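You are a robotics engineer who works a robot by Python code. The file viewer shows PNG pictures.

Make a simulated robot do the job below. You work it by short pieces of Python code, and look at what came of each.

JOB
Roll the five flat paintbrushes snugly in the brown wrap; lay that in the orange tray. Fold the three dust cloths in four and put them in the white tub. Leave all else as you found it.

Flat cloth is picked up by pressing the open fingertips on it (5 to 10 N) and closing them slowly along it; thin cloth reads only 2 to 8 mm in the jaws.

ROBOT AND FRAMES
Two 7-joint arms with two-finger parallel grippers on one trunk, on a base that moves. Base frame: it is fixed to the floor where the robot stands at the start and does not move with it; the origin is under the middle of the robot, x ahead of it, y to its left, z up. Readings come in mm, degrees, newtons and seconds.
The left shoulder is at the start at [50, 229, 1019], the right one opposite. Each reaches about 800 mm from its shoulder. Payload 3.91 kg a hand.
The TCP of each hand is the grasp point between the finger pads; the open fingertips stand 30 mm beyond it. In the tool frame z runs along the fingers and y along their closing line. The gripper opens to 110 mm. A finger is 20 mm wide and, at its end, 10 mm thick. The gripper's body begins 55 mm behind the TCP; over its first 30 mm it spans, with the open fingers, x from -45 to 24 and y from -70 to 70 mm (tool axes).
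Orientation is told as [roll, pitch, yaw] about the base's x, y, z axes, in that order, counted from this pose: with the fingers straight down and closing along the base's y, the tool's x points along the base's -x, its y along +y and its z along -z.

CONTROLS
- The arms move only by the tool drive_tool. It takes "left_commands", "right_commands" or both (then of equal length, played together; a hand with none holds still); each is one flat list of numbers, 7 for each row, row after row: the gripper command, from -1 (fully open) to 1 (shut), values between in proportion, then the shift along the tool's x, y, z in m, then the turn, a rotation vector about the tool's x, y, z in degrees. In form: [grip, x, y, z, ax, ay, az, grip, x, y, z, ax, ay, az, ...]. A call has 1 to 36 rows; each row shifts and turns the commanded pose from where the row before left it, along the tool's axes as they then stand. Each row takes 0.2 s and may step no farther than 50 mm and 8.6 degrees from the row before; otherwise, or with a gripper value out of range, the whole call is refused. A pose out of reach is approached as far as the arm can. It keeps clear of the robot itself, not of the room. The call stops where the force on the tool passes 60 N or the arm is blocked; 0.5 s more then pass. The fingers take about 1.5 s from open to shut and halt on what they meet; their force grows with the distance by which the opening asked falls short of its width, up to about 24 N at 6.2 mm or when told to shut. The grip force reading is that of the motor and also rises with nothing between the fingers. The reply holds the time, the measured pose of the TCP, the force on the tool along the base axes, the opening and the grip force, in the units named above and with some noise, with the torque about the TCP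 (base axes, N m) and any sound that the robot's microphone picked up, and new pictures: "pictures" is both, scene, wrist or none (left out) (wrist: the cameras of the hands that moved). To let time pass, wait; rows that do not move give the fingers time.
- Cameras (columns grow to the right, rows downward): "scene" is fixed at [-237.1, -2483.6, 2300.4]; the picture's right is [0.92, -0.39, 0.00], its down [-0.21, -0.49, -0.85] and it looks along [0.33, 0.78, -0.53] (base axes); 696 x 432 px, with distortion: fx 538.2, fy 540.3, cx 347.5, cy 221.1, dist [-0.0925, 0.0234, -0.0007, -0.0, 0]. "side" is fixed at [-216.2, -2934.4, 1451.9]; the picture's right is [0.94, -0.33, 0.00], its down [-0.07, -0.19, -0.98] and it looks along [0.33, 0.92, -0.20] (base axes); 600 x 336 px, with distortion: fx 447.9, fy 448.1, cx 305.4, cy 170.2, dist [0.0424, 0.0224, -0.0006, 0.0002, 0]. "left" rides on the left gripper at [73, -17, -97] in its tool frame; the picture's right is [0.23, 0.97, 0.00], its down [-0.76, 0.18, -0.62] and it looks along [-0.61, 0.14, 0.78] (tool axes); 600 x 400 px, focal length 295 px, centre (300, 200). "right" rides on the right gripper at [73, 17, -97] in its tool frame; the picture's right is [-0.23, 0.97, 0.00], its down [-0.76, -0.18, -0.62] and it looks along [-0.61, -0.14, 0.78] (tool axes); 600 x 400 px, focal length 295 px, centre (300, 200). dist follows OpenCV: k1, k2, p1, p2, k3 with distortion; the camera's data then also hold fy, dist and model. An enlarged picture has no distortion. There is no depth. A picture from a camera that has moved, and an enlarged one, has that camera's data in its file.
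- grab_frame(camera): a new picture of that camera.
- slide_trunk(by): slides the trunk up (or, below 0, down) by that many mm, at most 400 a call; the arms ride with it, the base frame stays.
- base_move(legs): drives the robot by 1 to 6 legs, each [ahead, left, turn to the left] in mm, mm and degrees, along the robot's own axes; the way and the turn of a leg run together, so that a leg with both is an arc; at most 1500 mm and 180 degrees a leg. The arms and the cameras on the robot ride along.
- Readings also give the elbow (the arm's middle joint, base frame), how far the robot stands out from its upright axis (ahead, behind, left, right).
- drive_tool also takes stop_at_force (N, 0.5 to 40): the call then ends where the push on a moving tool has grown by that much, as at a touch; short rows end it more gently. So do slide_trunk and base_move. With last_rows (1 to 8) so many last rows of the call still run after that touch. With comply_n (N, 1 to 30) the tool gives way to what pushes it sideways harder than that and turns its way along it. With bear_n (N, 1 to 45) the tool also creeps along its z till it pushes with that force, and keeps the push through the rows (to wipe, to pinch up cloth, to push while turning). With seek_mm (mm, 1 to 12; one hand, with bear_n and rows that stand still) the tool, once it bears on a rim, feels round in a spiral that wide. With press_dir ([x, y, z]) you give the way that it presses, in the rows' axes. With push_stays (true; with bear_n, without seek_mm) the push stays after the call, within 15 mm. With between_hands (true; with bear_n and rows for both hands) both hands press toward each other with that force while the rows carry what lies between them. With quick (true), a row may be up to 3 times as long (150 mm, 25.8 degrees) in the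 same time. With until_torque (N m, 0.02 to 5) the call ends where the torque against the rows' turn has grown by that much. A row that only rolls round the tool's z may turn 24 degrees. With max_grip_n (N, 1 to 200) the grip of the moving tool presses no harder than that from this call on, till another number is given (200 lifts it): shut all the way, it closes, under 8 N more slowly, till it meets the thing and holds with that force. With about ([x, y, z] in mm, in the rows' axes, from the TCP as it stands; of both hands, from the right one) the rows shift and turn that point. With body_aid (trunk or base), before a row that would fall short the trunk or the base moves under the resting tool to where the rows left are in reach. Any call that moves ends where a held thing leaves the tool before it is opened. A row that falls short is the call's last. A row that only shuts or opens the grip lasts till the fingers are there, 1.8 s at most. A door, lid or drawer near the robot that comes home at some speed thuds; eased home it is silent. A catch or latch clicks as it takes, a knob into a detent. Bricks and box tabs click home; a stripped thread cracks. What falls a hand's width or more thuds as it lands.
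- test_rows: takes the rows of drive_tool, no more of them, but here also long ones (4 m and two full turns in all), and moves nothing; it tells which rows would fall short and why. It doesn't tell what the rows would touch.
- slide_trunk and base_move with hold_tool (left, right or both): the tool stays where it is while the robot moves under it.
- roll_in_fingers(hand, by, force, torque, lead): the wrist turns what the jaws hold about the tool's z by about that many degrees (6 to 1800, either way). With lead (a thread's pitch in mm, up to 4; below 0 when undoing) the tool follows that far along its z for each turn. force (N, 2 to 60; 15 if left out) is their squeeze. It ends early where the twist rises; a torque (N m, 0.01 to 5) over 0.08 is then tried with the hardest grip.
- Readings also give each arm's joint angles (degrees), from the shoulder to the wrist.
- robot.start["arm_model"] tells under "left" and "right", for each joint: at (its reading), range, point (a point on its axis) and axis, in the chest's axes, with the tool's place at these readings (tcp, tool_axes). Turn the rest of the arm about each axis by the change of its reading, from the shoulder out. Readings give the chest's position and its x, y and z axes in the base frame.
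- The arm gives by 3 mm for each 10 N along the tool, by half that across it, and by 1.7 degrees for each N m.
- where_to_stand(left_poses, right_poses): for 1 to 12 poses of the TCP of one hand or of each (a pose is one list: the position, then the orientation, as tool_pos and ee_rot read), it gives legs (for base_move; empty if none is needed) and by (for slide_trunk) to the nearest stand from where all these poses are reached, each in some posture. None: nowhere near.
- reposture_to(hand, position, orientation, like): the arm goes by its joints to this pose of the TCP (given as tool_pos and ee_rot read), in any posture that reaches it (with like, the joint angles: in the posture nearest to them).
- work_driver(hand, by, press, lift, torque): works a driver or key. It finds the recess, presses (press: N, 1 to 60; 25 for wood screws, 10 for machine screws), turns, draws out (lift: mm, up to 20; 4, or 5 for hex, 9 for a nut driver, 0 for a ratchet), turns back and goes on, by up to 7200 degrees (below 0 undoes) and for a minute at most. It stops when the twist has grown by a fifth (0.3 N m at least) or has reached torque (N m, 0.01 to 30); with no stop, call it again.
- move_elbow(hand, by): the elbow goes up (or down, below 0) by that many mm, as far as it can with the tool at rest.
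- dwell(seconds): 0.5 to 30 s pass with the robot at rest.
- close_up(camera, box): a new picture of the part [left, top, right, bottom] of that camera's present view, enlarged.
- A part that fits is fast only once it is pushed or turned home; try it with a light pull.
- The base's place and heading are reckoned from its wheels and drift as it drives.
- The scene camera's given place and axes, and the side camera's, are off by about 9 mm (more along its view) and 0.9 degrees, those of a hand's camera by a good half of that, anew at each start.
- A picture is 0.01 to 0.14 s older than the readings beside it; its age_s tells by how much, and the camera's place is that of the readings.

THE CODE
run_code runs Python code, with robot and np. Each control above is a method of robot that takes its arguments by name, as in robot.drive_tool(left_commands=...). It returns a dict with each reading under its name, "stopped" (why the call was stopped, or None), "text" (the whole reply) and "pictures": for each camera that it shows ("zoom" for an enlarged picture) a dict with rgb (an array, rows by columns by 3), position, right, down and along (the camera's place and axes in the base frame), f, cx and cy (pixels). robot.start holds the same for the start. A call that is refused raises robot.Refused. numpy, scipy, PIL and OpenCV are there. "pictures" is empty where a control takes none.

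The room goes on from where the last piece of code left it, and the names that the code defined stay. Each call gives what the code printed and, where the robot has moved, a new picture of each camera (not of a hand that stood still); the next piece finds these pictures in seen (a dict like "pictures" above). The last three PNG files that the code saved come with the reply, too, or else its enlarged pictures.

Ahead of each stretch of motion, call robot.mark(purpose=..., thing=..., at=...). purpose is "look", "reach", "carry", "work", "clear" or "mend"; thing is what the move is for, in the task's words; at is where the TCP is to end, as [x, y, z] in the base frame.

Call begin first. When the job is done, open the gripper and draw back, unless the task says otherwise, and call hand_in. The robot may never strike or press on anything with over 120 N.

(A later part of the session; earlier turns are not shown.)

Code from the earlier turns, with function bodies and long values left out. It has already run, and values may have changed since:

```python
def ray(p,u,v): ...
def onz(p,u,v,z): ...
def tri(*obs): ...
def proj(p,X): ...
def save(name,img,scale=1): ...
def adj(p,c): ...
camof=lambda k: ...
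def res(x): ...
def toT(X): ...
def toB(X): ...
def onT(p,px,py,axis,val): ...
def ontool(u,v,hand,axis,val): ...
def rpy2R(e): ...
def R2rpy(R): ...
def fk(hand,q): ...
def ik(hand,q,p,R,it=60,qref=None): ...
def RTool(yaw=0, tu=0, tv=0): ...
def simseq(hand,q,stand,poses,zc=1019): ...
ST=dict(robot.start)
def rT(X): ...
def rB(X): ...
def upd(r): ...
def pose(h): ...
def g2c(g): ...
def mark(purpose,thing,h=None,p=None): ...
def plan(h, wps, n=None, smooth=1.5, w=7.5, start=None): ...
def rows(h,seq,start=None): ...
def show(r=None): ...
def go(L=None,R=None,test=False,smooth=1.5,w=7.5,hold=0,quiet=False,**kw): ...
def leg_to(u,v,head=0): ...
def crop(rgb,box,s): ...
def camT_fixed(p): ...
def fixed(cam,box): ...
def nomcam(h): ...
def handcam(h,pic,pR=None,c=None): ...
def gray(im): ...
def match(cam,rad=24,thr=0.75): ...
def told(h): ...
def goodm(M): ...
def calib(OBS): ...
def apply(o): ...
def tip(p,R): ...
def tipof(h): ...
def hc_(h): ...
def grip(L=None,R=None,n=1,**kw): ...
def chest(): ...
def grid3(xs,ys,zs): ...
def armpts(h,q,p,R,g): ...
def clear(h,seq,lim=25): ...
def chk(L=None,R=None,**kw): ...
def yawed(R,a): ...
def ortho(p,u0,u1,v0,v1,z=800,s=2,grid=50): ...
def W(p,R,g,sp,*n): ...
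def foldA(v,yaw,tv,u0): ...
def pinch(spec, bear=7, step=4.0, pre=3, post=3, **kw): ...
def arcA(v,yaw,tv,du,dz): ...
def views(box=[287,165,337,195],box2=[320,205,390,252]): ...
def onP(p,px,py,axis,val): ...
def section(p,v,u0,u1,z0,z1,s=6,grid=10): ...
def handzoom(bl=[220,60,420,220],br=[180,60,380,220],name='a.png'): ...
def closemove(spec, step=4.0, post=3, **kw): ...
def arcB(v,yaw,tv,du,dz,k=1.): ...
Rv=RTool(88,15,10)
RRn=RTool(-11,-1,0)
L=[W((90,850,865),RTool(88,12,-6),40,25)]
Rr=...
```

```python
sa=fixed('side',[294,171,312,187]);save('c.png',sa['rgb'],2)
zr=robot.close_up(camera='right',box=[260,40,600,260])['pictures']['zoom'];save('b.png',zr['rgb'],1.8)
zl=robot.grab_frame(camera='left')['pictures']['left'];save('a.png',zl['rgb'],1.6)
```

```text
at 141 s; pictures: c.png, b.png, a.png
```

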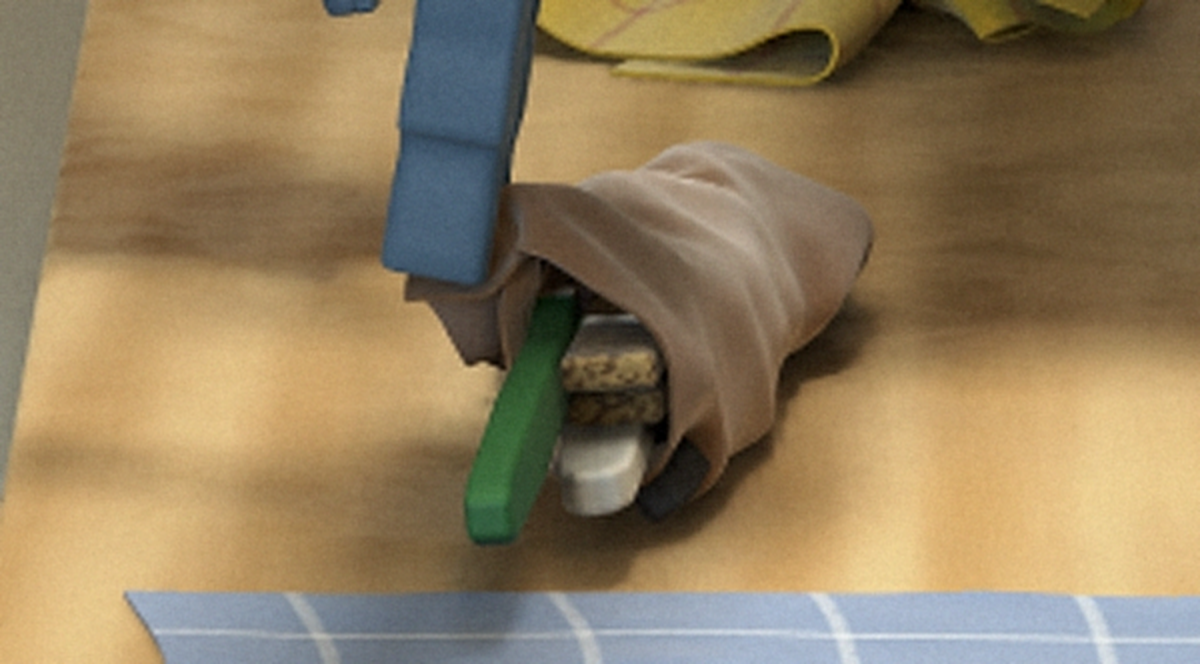

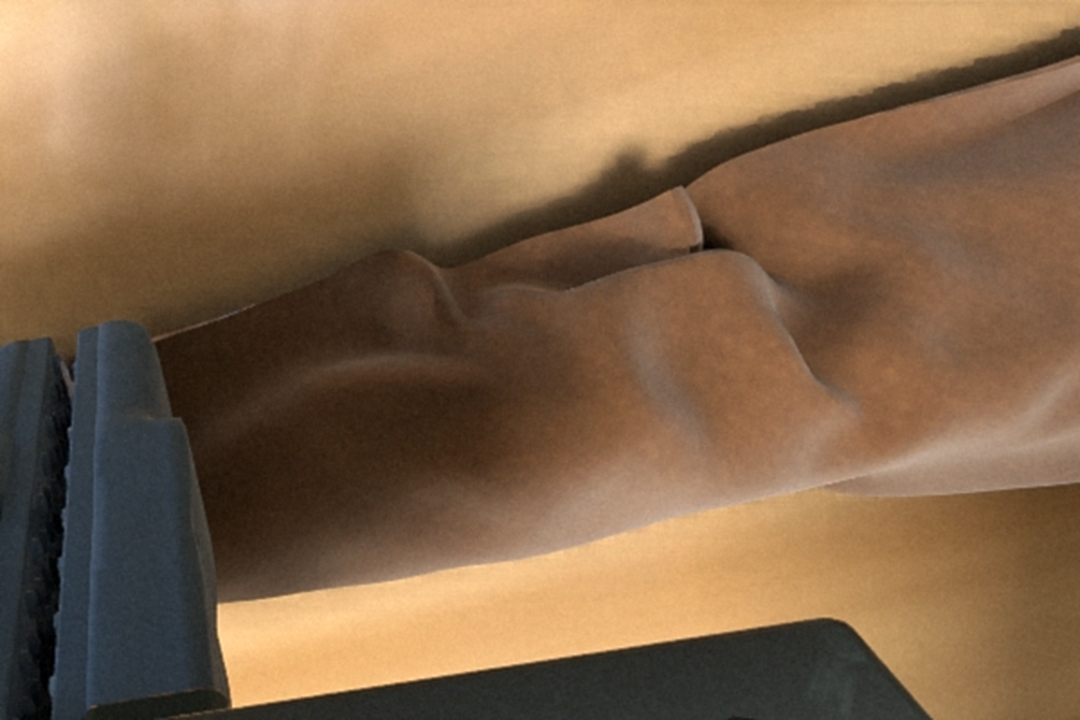

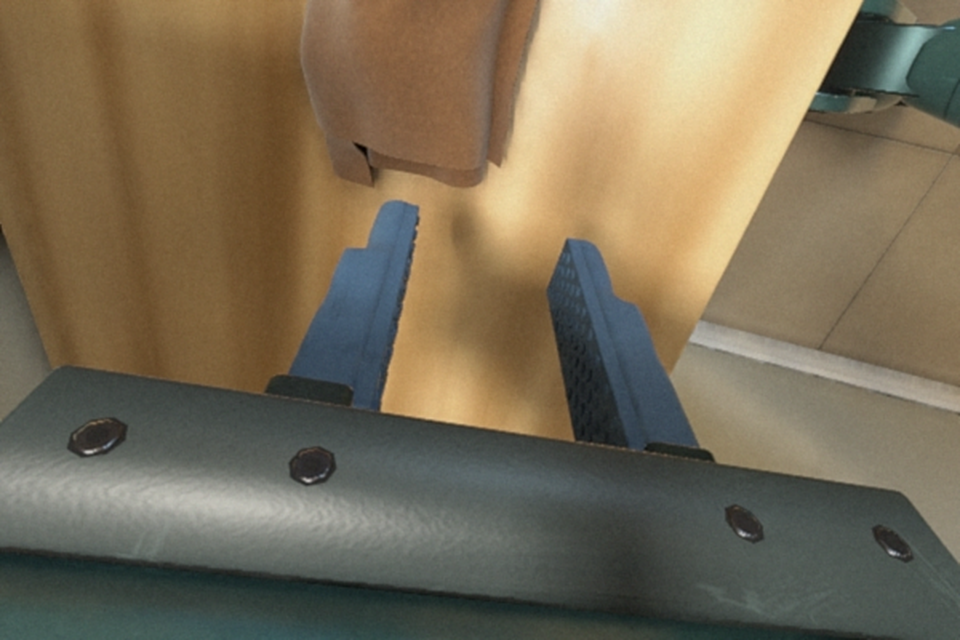

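```python
Rr=[W((120,650,856),RTool(-8,-8,0),0,8),W((165,650,858),RTool(-8,-8,0),0,8)]
if chk(R=Rr)>8:
    mark('mend','brown wrap','right',Rr[-1][0])
    r=go(R=Rr,hold=2);print(tipof('right'))
    sa=fixed('side',[292,166,328,192]);save('c.png',sa['rgb'],1.8)
```

```text
12 rows every row is in reach
right clear {} ikerr 0 q end [ 104.    2. -100.   68.  -66.   90. -108.]
left [ 84.  853.4 894.1] z [0.21, -0.11, -0.97] y [-0.98, 0.03, -0.21] gap 41.9 gf 0.0 F [ 0.1 -0.5 -0.3] elbow [-131.6 1118.7 1045. ] q [102.  68. -91. 126. -87.  84. -35.]
right [168.6 649.4 888. ] z [-0.14, 0.0, -0.99] y [0.13, 0.99, -0.02] gap 2.5 gf 14.6 F [0.3 0.  0.1] elbow [  48.2  385.8 1087. ] q [ 103.    3. -100.   69.  -67.   90. -108.]
t 144.3 chest [-306.8  606.7 1018.3] stopped None
  > right joints allow a turn about the tool's z of: [300.0, -60.0]
  > stops so far: 1
[164.5 649.5 858.3]
at 144 s; pictures: scene, right, side, c.png
```

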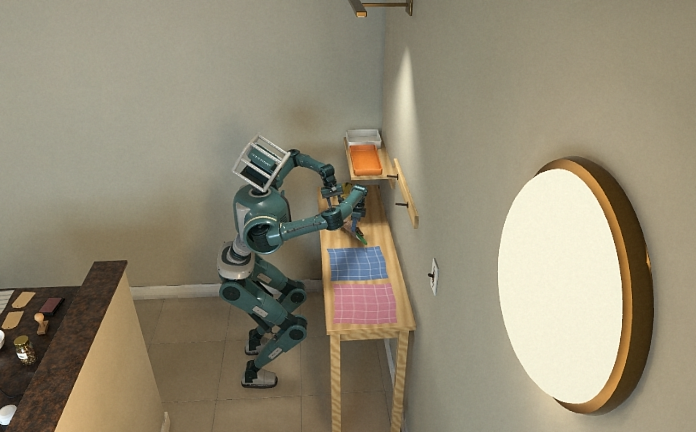

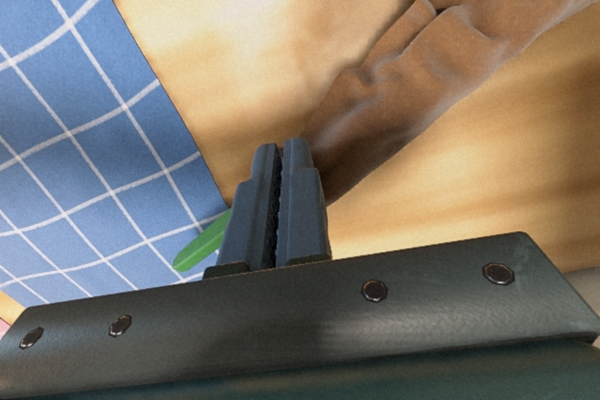

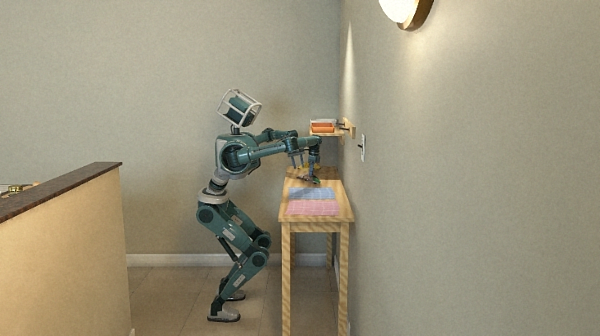

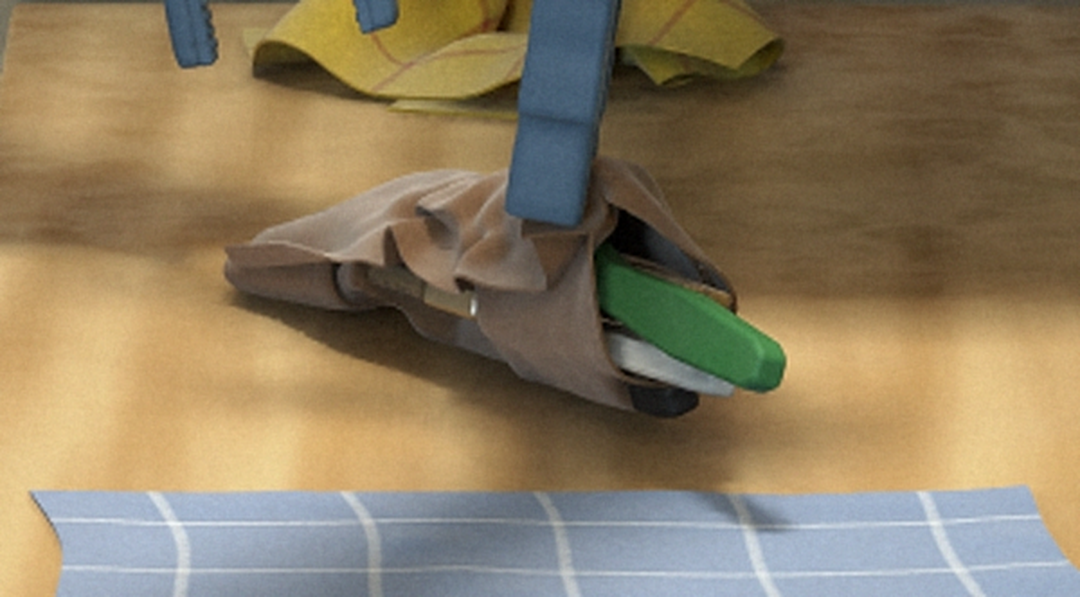

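```python
Rr=[W((140,649,835),RTool(-12,-3,0),0,8),W((118,648,814),RTool(-15,0,0),0,8),W((104,648,804),RTool(-15,0,0),0,6)]
mark('mend','brown wrap','right',Rr[-1][0])
r=go(R=Rr,quiet=True);print(tipof('right'),ST['right_contact_force'])
r=grip(R=24)
RRm=RTool(-75,0,38)
Rr=[W((96,646,822),RTool(-15,4,0),28,8),W((95,630,862),RTool(-35,6,12),30,15),W((150,580,858),RRm,30,15)]
if chk(R=Rr)>8:
    mark('mend','green paintbrush','right',Rr[-1][0])
    r=go(R=Rr);print(tipof('right'))
    cl,cr=hc_('left'),hc_('right')
    save('a.png',np.hstack([ortho(cl,20,220,740,900,z=812,s=3.5,grid=10),ortho(cr,20,220,510,720,z=812,s=3.5,grid=10)]))
    sa=fixed('side',[288,168,324,194]);save('c.png',sa['rgb'],1.8)
```

```text
[104.5 647.7 803.8] [0.5, -0.5, 0.7]
14 rows every row is in reach
right clear {} ikerr 0 q end [ 99.  42. -99. 104. -63.  53. -51.]
left [ 84.  853.5 894.1] z [0.21, -0.11, -0.97] y [-0.98, 0.03, -0.21] gap 41.9 gf 0.2 F [-0.1 -0.3 -0.3] elbow [-131.3 1118.8 1045.1] q [101.  68. -91. 126. -88.  84. -35.]
right [149.4 561.1 881.4] z [0.0, 0.62, -0.79] y [0.97, 0.2, 0.16] gap 29.4 gf 0.1 F [0.7 0.5 0.4] elbow [ -10.9  188.3 1049.9] q [ 98.  42. -98. 104. -64.  53. -51.]
t 151.3 chest [-306.9  606.7 1019.4] stopped None
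  > right joints allow a turn about the tool's z of: [260.0, -120.0]
  > stops so far: 1
[149.5 579.6 857.8]
at 151 s; pictures: scene, right, side, a.png, c.png
```

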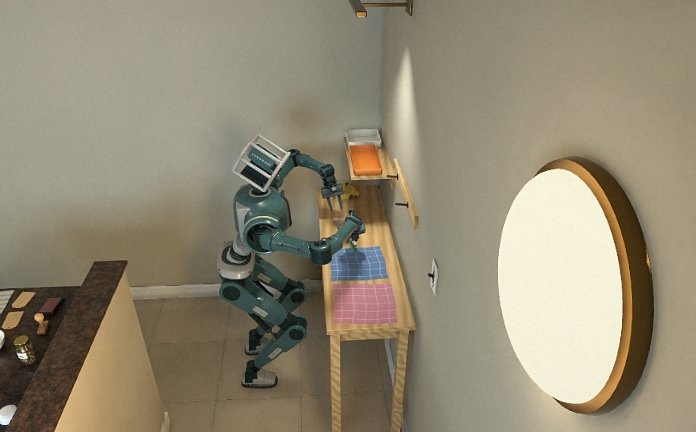

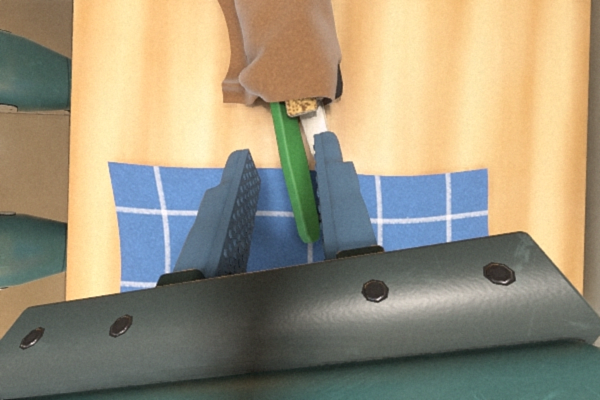

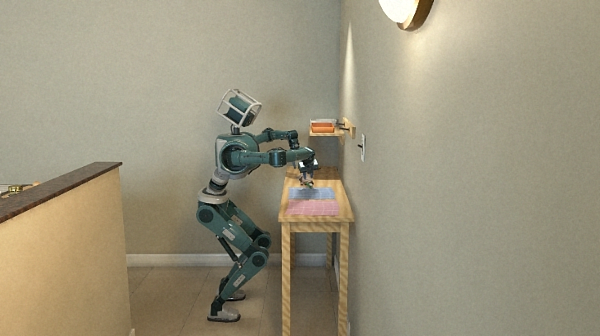

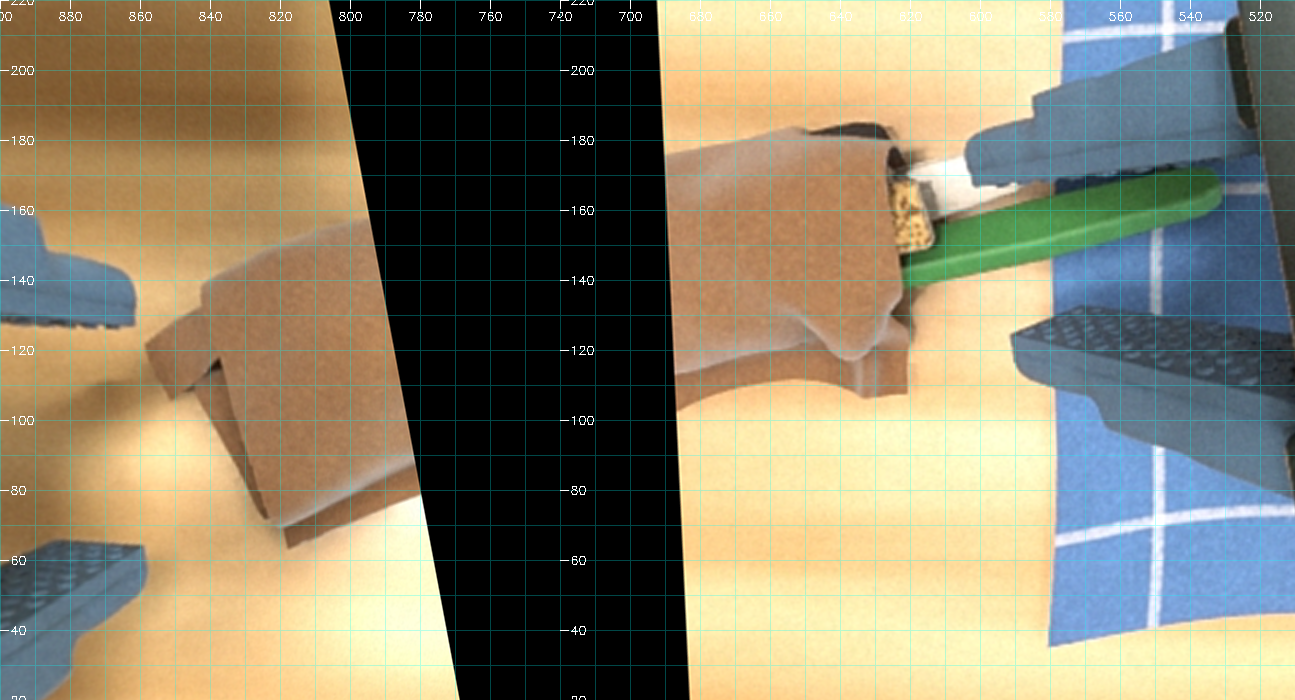

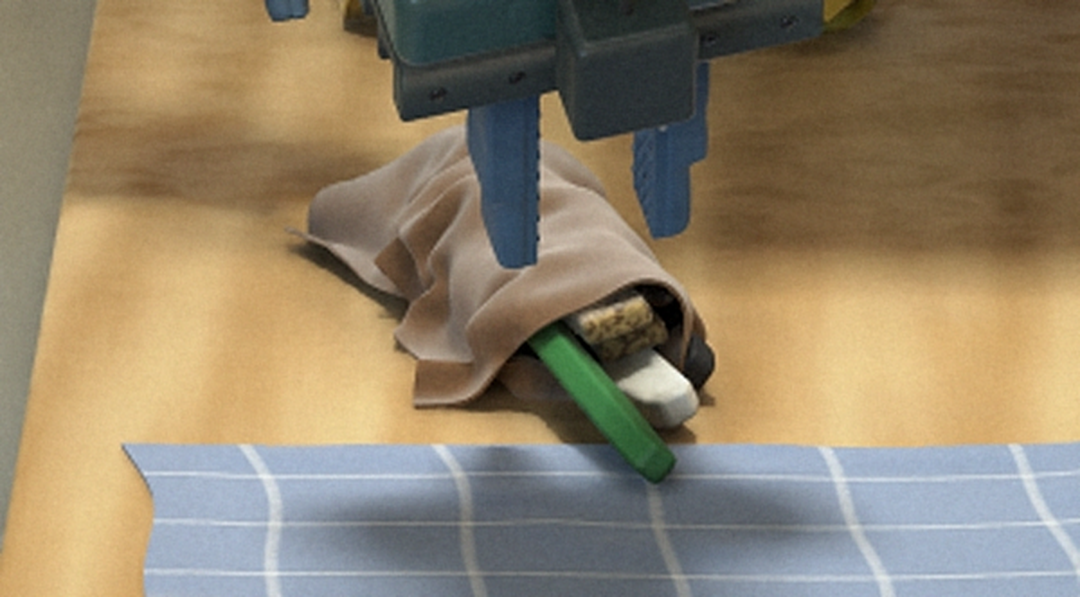

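```python
RLh=RTool(102,0,-4);RRg2=RTool(-76,0,0)
L=[W((96,822,840),RLh,14,12),W((96,819,808),RLh,14,8)]
Rr=[W((160,556,838),RTool(-76,0,10),34,10),W((160,555,822),RRg2,34,8),W((160,555,803),RRg2,34,6)]
if chk(L,Rr)>8:
    mark('mend','brown wrap','left',L[-1][0])
    r=go(L,Rr,quiet=True);print(tipof('left'),tipof('right'),ST['left_contact_force'],ST['right_contact_force'])
    r=upd(robot.drive_tool(left_commands=[g2c(14),0,0,0,0,0,0]*5,bear_n=6,push_stays=True));print(tipof('left'),ST['left_contact_force'])
    mark('mend','green paintbrush','right')
    r=grip(R=0,max_grip_n=15);show(r)
    sa=fixed('side',[288,168,324,194]);save('c.png',sa['rgb'],1.5)
```

```text
11 rows every row is in reach
left clear {('wrist', 'shelf'): (23, 4)} ikerr 0 q end [ 96.  57. -96. 117. -85.  84. -19.]
right clear {} ikerr 0 q end [ 107.   20. -111.   93.  -74.   74.  -36.]
between hands (67, 'cam', 'cam', 10)
[ 95.5 818.8 808.1] [159.8 556.1 803.3] [-0.1, -0.5, 0.2] [0.7, -0.1, 0.4]
[ 96.2 818.5 803.8] [-1.1, 0.6, 7.1]
left [ 96.  820.5 833.7] z [0.0, -0.07, -1.0] y [-0.98, -0.2, 0.01] gap 13.9 gf 0.0 F [-1.1  0.2  6.4] elbow [ -73.7 1085.4 1031.9] q [ 95.  56. -95. 117. -86.  84. -19.]
right [159.4 555.2 833.5] z [0.01, 0.0, -1.0] y [0.97, 0.24, 0.01] gap 8.1 gf 18.6 F [0.5 0.1 0.2] elbow [  32.   292.6 1101. ] q [ 108.   20. -112.   93.  -74.   74.  -36.]
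t 156.9 chest [-307.4  606.7 1018.2] stopped None
  > right joints allow a turn about the tool's z of: [230.0, -130.0]
  > stops so far: 1
at 157 s; pictures: scene, right, left, side, c.png
```

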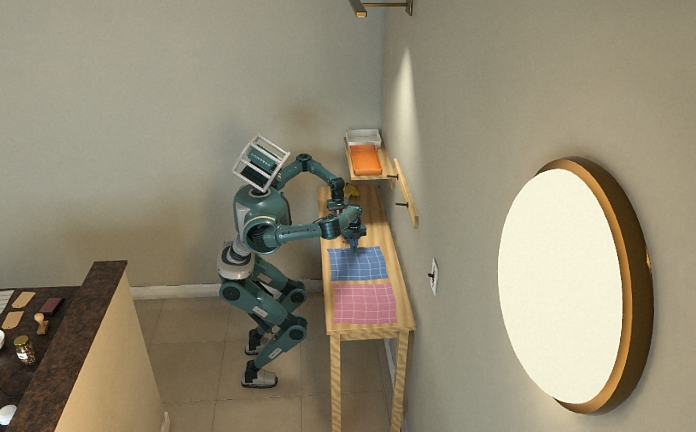

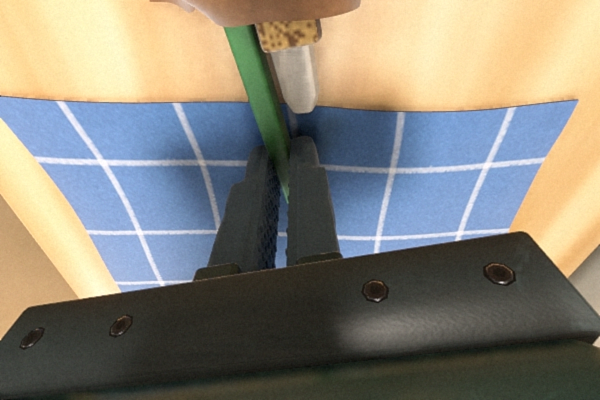

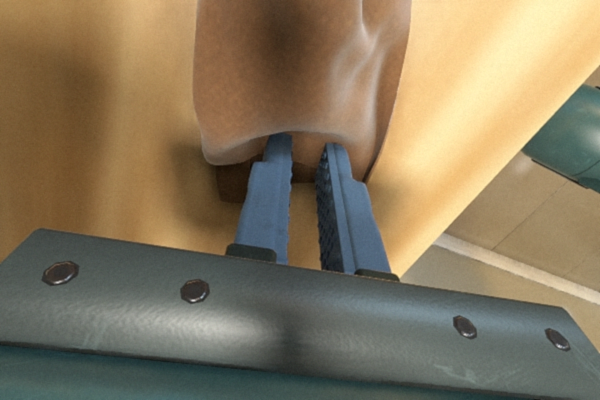

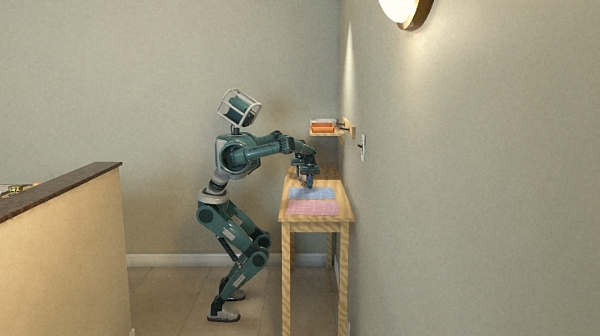

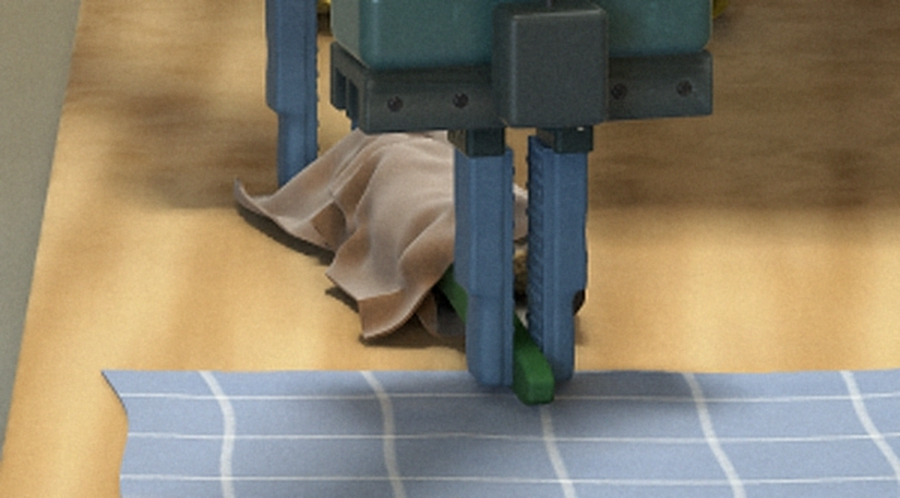

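```python
d=np.array([0.245,-0.97,0]);p0=tipof('right')
Rr=[W(p0+d*10+[0,0,2],RRg2,0,8),W(p0+d*135+[0,0,4],RRg2,0,10)]
mark('mend','green paintbrush','right',Rr[-1][0])
r=go(R=Rr,stop_at_force=4.5);print(tipof('right'))
sa=fixed('side',[288,168,330,198]);save('c.png',sa['rgb'],1.5)
sb=fixed('scene',[320,205,390,275]);save('b.png',sb['rgb'],1.3)
```

```text
left [ 96.  820.5 833.7] z [0.0, -0.07, -1.0] y [-0.98, -0.2, 0.01] gap 14.3 gf 0.1 F [-1.1  0.2  6.3] elbow [ -73.7 1085.4 1031.9] q [ 95.  56. -95. 117. -86.  84. -19.]
right [193.  423.5 838.5] z [-0.0, 0.0, -1.0] y [0.97, 0.24, -0.0] gap 8.1 gf 18.2 F [0.3 0.3 0.2] elbow [  -6.7  207.7 1093. ] q [ 109.   37. -115.   93.  -75.   77.  -53.]
t 162.9 chest [-307.4  606.7 1018.2] stopped None
  > right joints allow a turn about the tool's z of: [230.0, -120.0]
  > stops so far: 1
[192.9 423.5 808.5]
at 163 s; pictures: scene, right, side, c.png, b.png
```

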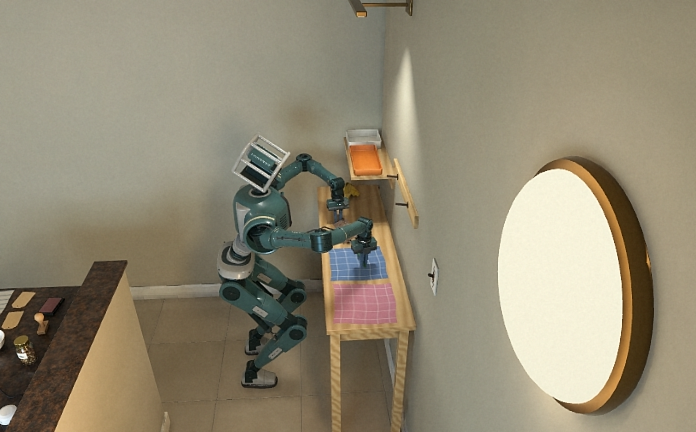

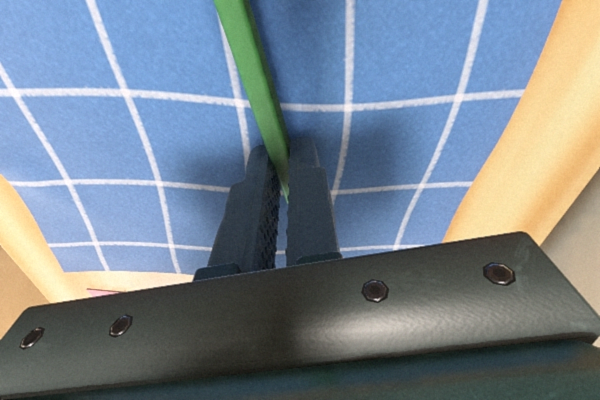

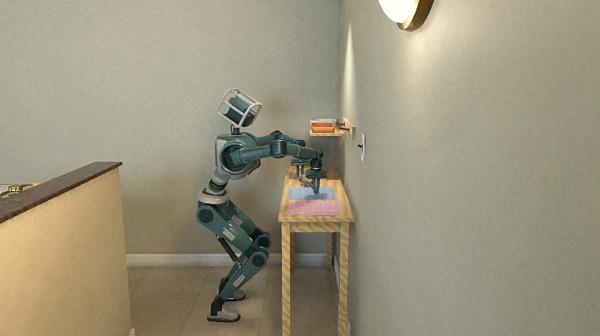

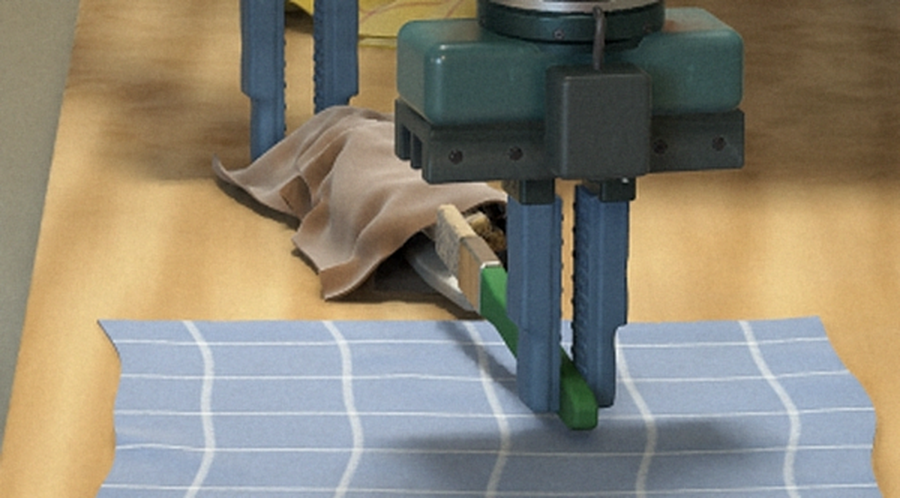

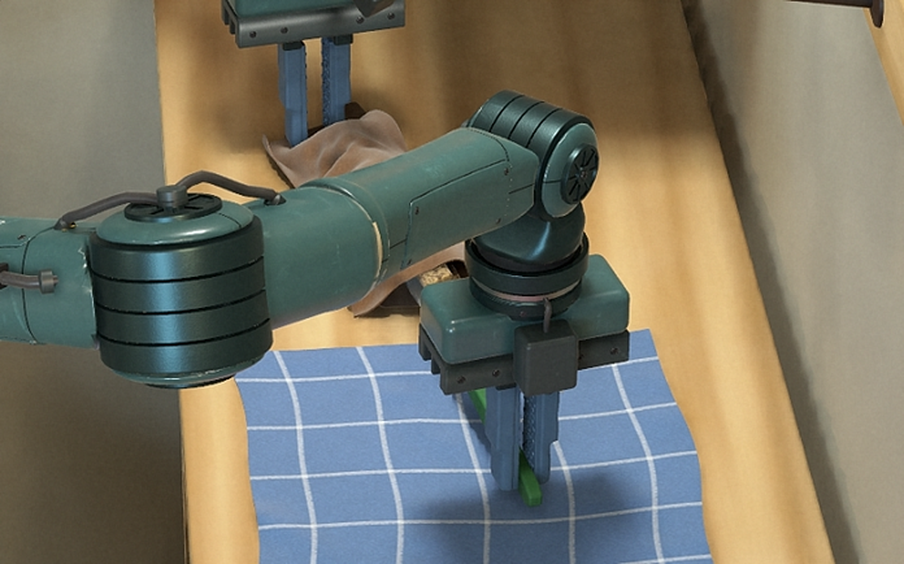

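```python
RRp=RTool(-90,45,-3)
Rr=[W((215,400,825),RTool(-82,15,-1),0,15),W((268,362,816),RRp,0,15)]
if chk(R=Rr)>8:
    mark('mend','green paintbrush','right',Rr[-1][0])
    r=go(R=Rr,quiet=True);print(tipof('right'),ST['right_contact_force'])
    RRw=RTool(-76,0,8)
    Rr=[W((268,362,817.5),RRp,22,3,2),W((252,362,832),RRp,30,8),W((210,470,860),RTool(-82,22,4),32,22),W((174,585,848),RRw,32,20)]
    r=go(R=Rr);print(tipof('right'))
    cr=hc_('right');save('a.png',ortho(cr,90,250,520,680,z=808,s=4.5,grid=10))
    sa=fixed('side',[294,168,344,200]);save('c.png',sa['rgb'],1.8)
```

```text
8 rows every row is in reach
right clear {} ikerr 0 q end [ 109.   52. -123.  113. -135.   56.   -8.]
[266.9 362.  816.5] [0.4, 0.8, 0.2]
left [ 96.  820.5 833.7] z [0.01, -0.07, -1.0] y [-0.98, -0.2, 0.01] gap 13.9 gf 0.0 F [-1.2  0.   6.3] elbow [ -73.7 1085.4 1031.9] q [ 95.  56. -95. 117. -86.  84. -19.]
right [174.7 581.4 877.3] z [0.0, 0.14, -0.99] y [0.97, 0.24, 0.04] gap 30.4 gf 0.0 F [ 0.4 -0.1  0.3] elbow [  31.   293.3 1105. ] q [ 108.   20. -106.   88.  -70.   74.  -39.]
t 169.0 chest [-307.5  606.8 1018.5] stopped None
  > right joints allow a turn about the tool's z of: [230.0, -130.0]
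  > stops so far: 1
[174.8 585.5 847.6]
at 169 s; pictures: scene, right, side, a.png, c.png
```

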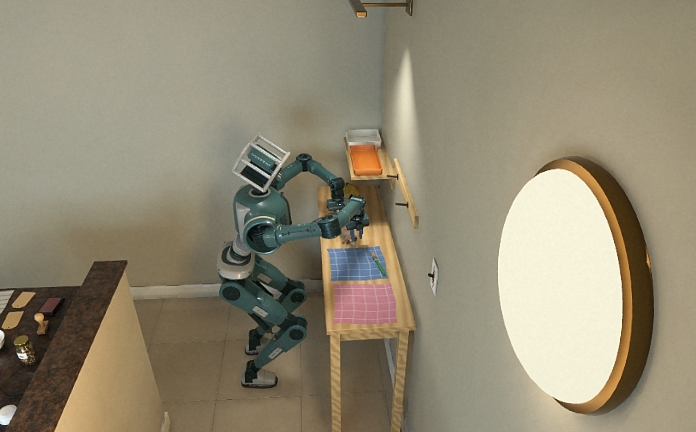

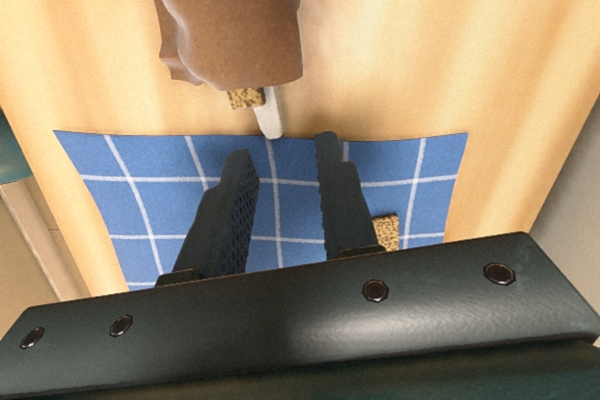

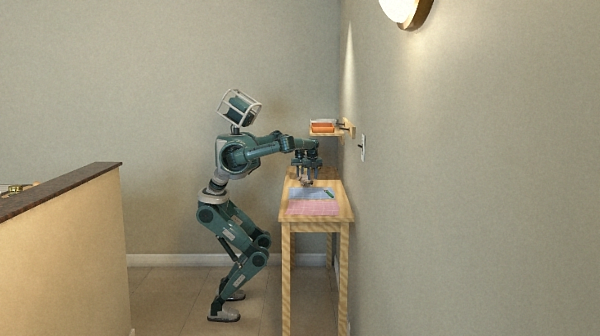

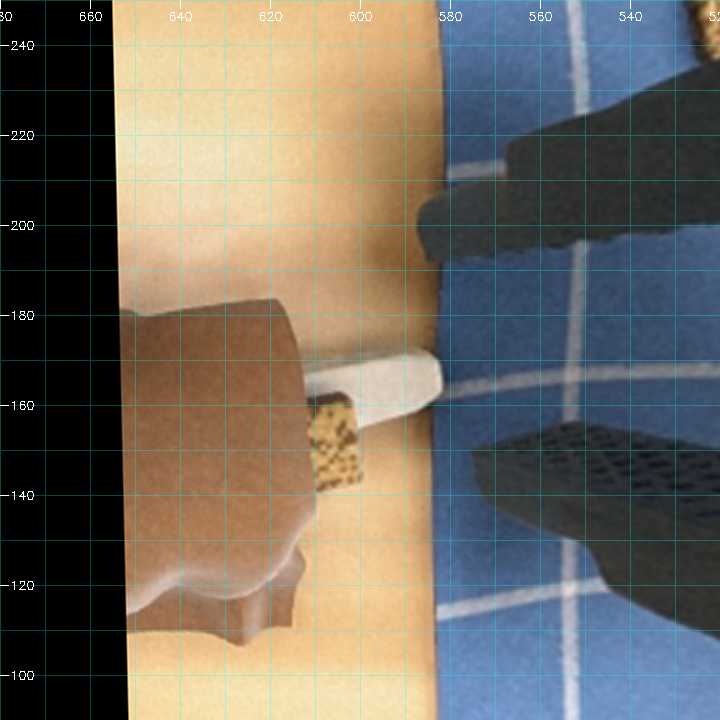

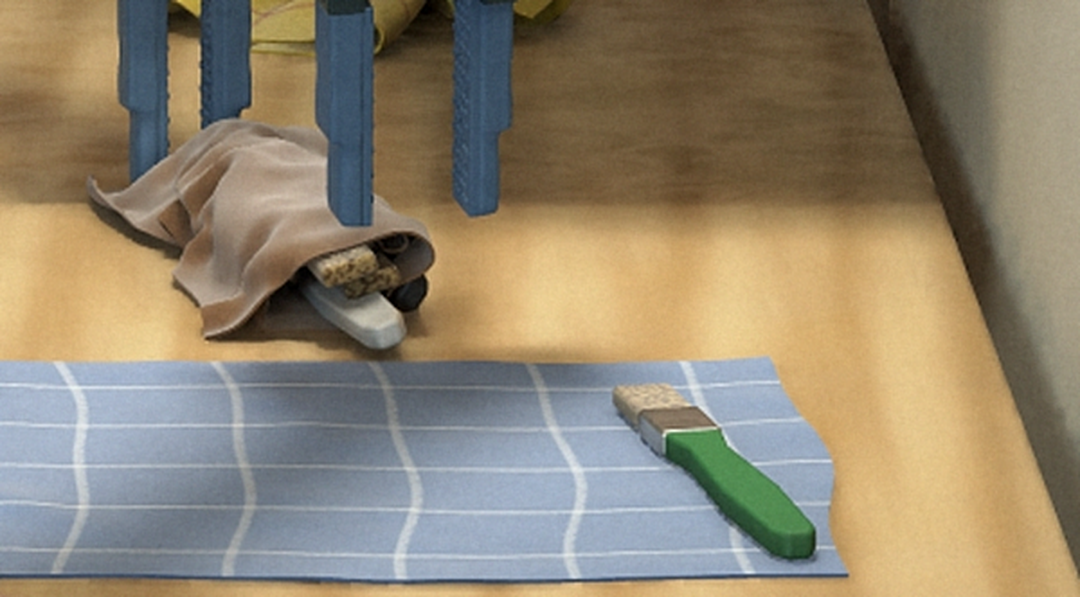

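```python
RRw=RTool(-78,0,0)
Rr=[W((164,590,825),RRw,28,10),W((164,591,802.5),RRw,28,7)]
mark('mend','white paintbrush','right',Rr[-1][0])
r=go(R=Rr,quiet=True);print(tipof('right'),ST['right_contact_force'])
if ST['right_contact_force'][2]<3:
    r=grip(R=0,max_grip_n=12);print(ST['right_finger_gap'])
    d=np.array([0.21,-0.978,0]);p0=tipof('right')
    Rr=[W(p0+d*8+[0,0,2],RRw,0,8),W(p0+d*55+[0,0,3],RRw,0,10)]
    mark('mend','white paintbrush','right',Rr[-1][0])
    r=go(R=Rr,stop_at_force=4.5);print(tipof('right'))
    cr=hc_('right');save('a.png',ortho(cr,90,250,500,660,z=818,s=4.5,grid=10))
    sa=fixed('side',[294,168,330,196]);save('c.png',sa['rgb'],1.8)
```

```text
[164.3 590.7 802.3] [0.4, 0.1, 0.0]
17.7
left [ 96.4 819.8 833.5] z [0.01, -0.07, -1.0] y [-0.98, -0.2, 0.01] gap 14.3 gf 0.2 F [ 0.2 -1.8  5.7] elbow [ -73.7 1085.3 1031.1] q [ 95.  56. -95. 117. -86.  84. -19.]
right [175.4 537.8 835.9] z [-0.0, -0.0, -1.0] y [0.98, 0.21, -0.0] gap 17.4 gf 11.1 F [ 0.3  0.  -0.2] elbow [  29.7  284.2 1099. ] q [ 108.   21. -112.   90.  -73.   75.  -38.]
t 175.7 chest [-307.2  606.6 1017.4] stopped None
  > right joints allow a turn about the tool's z of: [230.0, -130.0]
  > stops so far: 1
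[175.4 537.7 805.9]
at 176 s; pictures: scene, right, side, a.png, c.png
```

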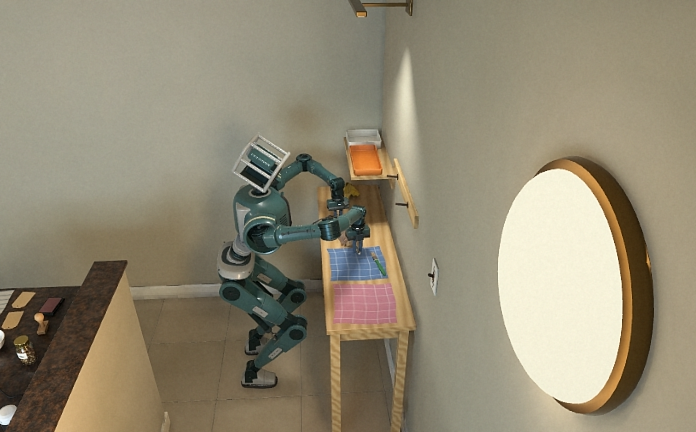

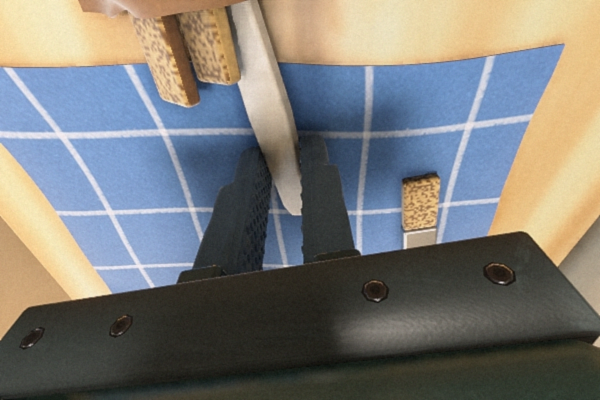

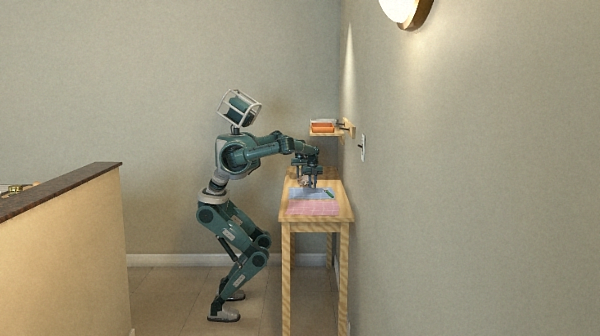

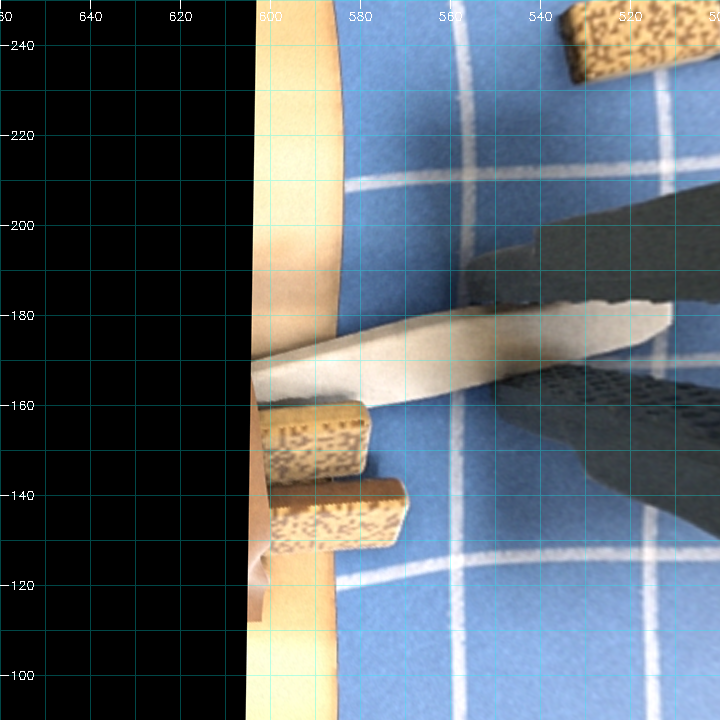

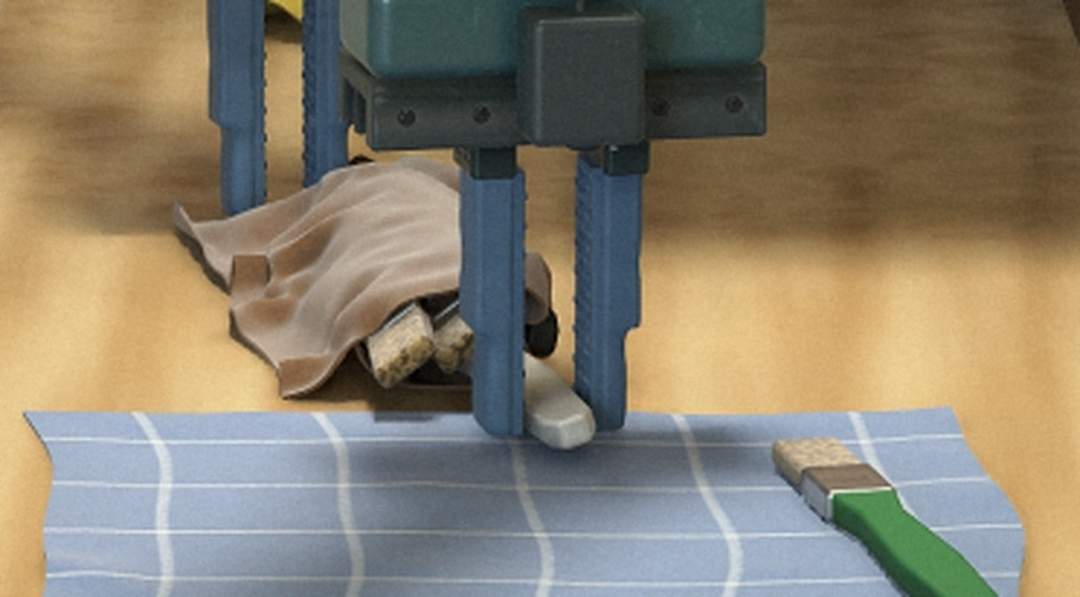

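```python
p0=tipof('right');RRw2=RTool(-84,0,0)
Rr=[W(p0+d*130+[0,0,1],RRw,0,16),W((214,345,808),RRw2,0,20),W((214,345,804),RRw2,0,5)]
mark('mend','white paintbrush','right',Rr[-1][0])
r=go(R=Rr,quiet=True);print(tipof('right'),ST['right_contact_force'],ST['right_finger_gap'],r['stopped'])
RRv=RTool(-82,0,10)
Rr=[W((214,345,804),RRw2,28,5,2),W((212,350,828),RRw2,30,10),W((150,555,850),RRv,34,30)]
r=go(R=Rr);print(tipof('right'))
cr=hc_('right');save('a.png',ortho(cr,80,260,480,660,z=810,s=4.5,grid=10))
sa=fixed('side',[292,168,340,198]);save('c.png',sa['rgb'],1.8)
```

```text
[215.2 344.8 803.8] [0.4, -0.3, 0.4] 17.4 None
left [ 96.3 819.8 833.5] z [0.01, -0.07, -1.0] y [-0.98, -0.2, 0.01] gap 14.3 gf 0.1 F [ 0.1 -1.6  5.6] elbow [ -73.5 1085.3 1032. ] q [ 94.  56. -95. 117. -87.  84. -19.]
right [150.1 550.6 878.9] z [0.0, 0.17, -0.98] y [0.99, 0.14, 0.03] gap 34.4 gf 0.0 F [ 0.5 -0.   0.1] elbow [  13.9  252.6 1112. ] q [ 110.   28. -108.   98.  -69.   71.  -32.]
t 181.9 chest [-307.4  606.6 1019. ] stopped None
  > right joints allow a turn about the tool's z of: [230.0, -140.0]
  > stops so far: 1
[150.1 555.9 849.3]
at 182 s; pictures: scene, right, side, a.png, c.png
```

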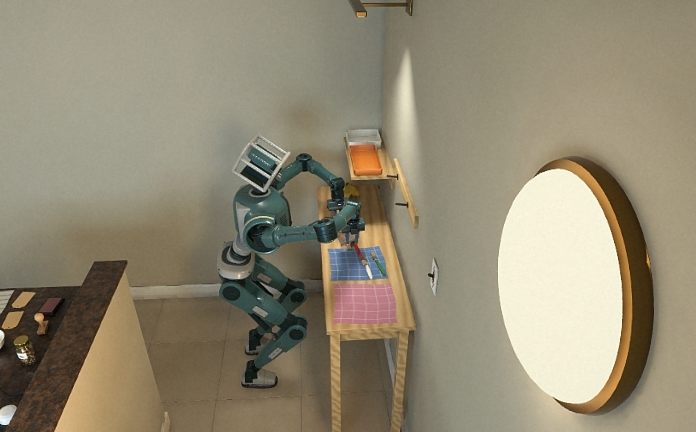

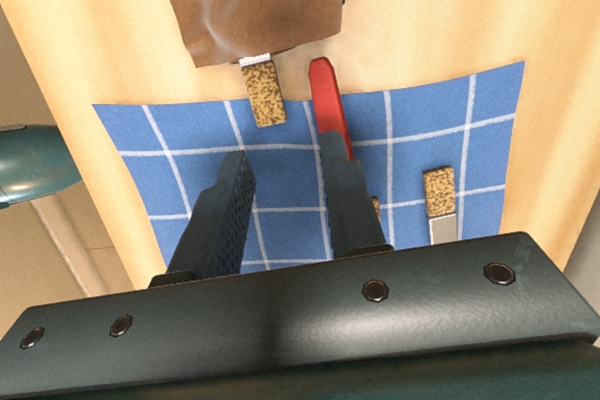

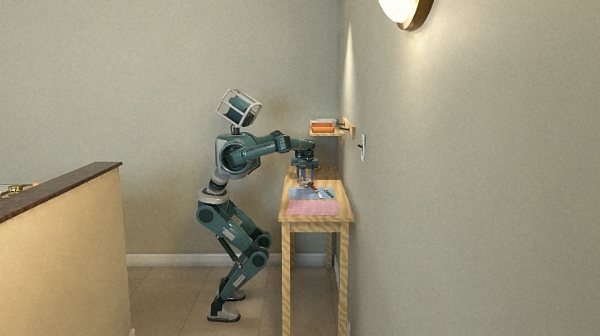

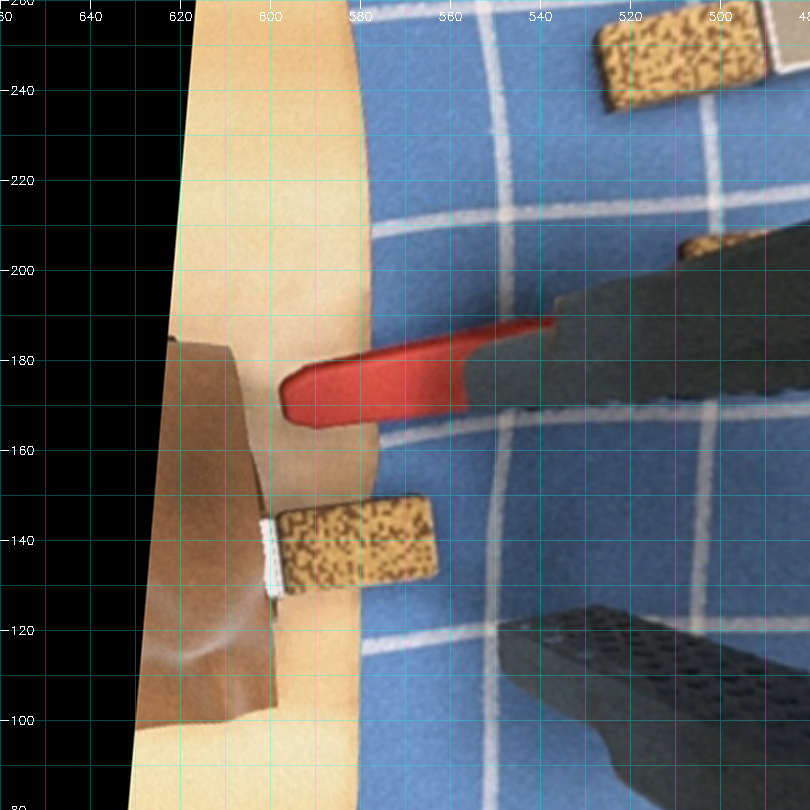

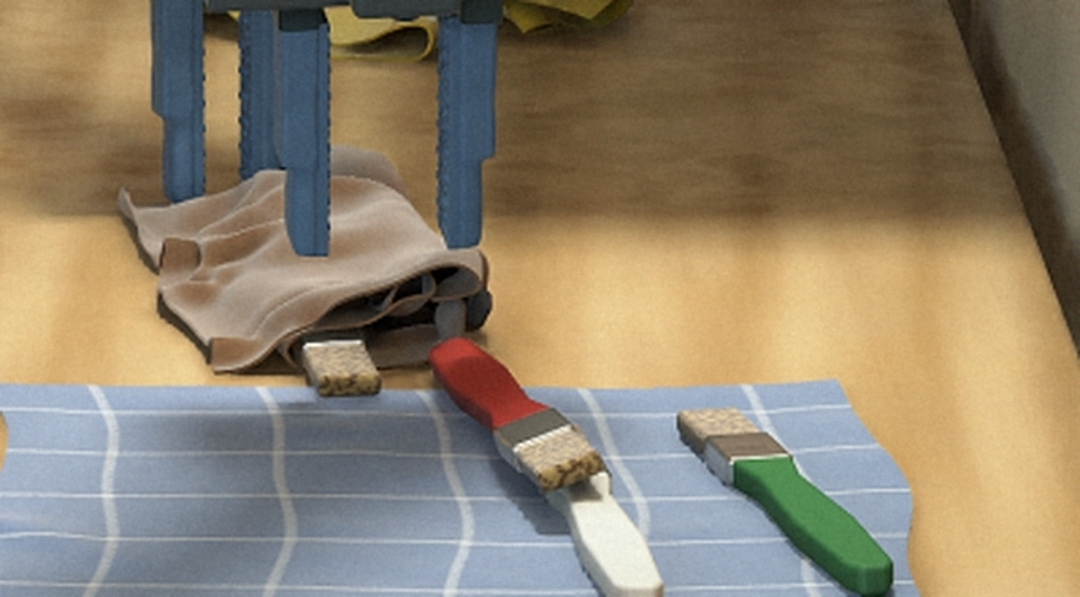

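```python
RRb2=RTool(-83,0,0)
Rr=[W((139.5,578,828),RRb2,27,12),W((139.5,580,802.5),RRb2,27,7)]
mark('mend','blue paintbrush','right',Rr[-1][0])
r=go(R=Rr,quiet=True);print(tipof('right'),ST['right_contact_force'])
if ST['right_contact_force'][2]<3:
    r=grip(R=0,max_grip_n=12);print(ST['right_finger_gap'])
    p0=tipof('right');RRb3=RTool(-89,0,0)
    Rr=[W((140,570,805),RRb2,0,8),W((146,440,806),RTool(-87,0,0),0,14),W((135,375,807),RRb3,0,20),W((135,375,803.5),RRb3,0,5)]
    mark('mend','blue paintbrush','right',Rr[-1][0])
    r=go(R=Rr);print(tipof('right'))
    sa=fixed('side',[292,168,340,198]);save('b.png',sa['rgb'],1.5)
```

```text
[139.7 579.9 802.5] [0.6, 0.1, 0.8]
18.3
left [ 96.2 819.9 833.5] z [0.01, -0.07, -1.0] y [-0.98, -0.2, 0.01] gap 14.3 gf 0.1 F [ 0.4 -2.2  6.3] elbow [ -73.5 1085.3 1032. ] q [ 94.  56. -95. 117. -87.  84. -19.]
right [135.8 375.5 833.4] z [-0.01, -0.0, -1.0] y [1.0, 0.02, -0.01] gap 18.3 gf 10.7 F [ 0.5 -0.  -0.1] elbow [ -53.8  155.9 1101.1] q [ 115.   49. -122.  108.  -78.   74.  -38.]
t 188.8 chest [-307.3  606.4 1019.2] stopped None
  > right joints allow a turn about the tool's z of: [210.0, -130.0]
  > stops so far: 1
[135.6 375.4 803.4]
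at 189 s; pictures: scene, right, side, b.png
```

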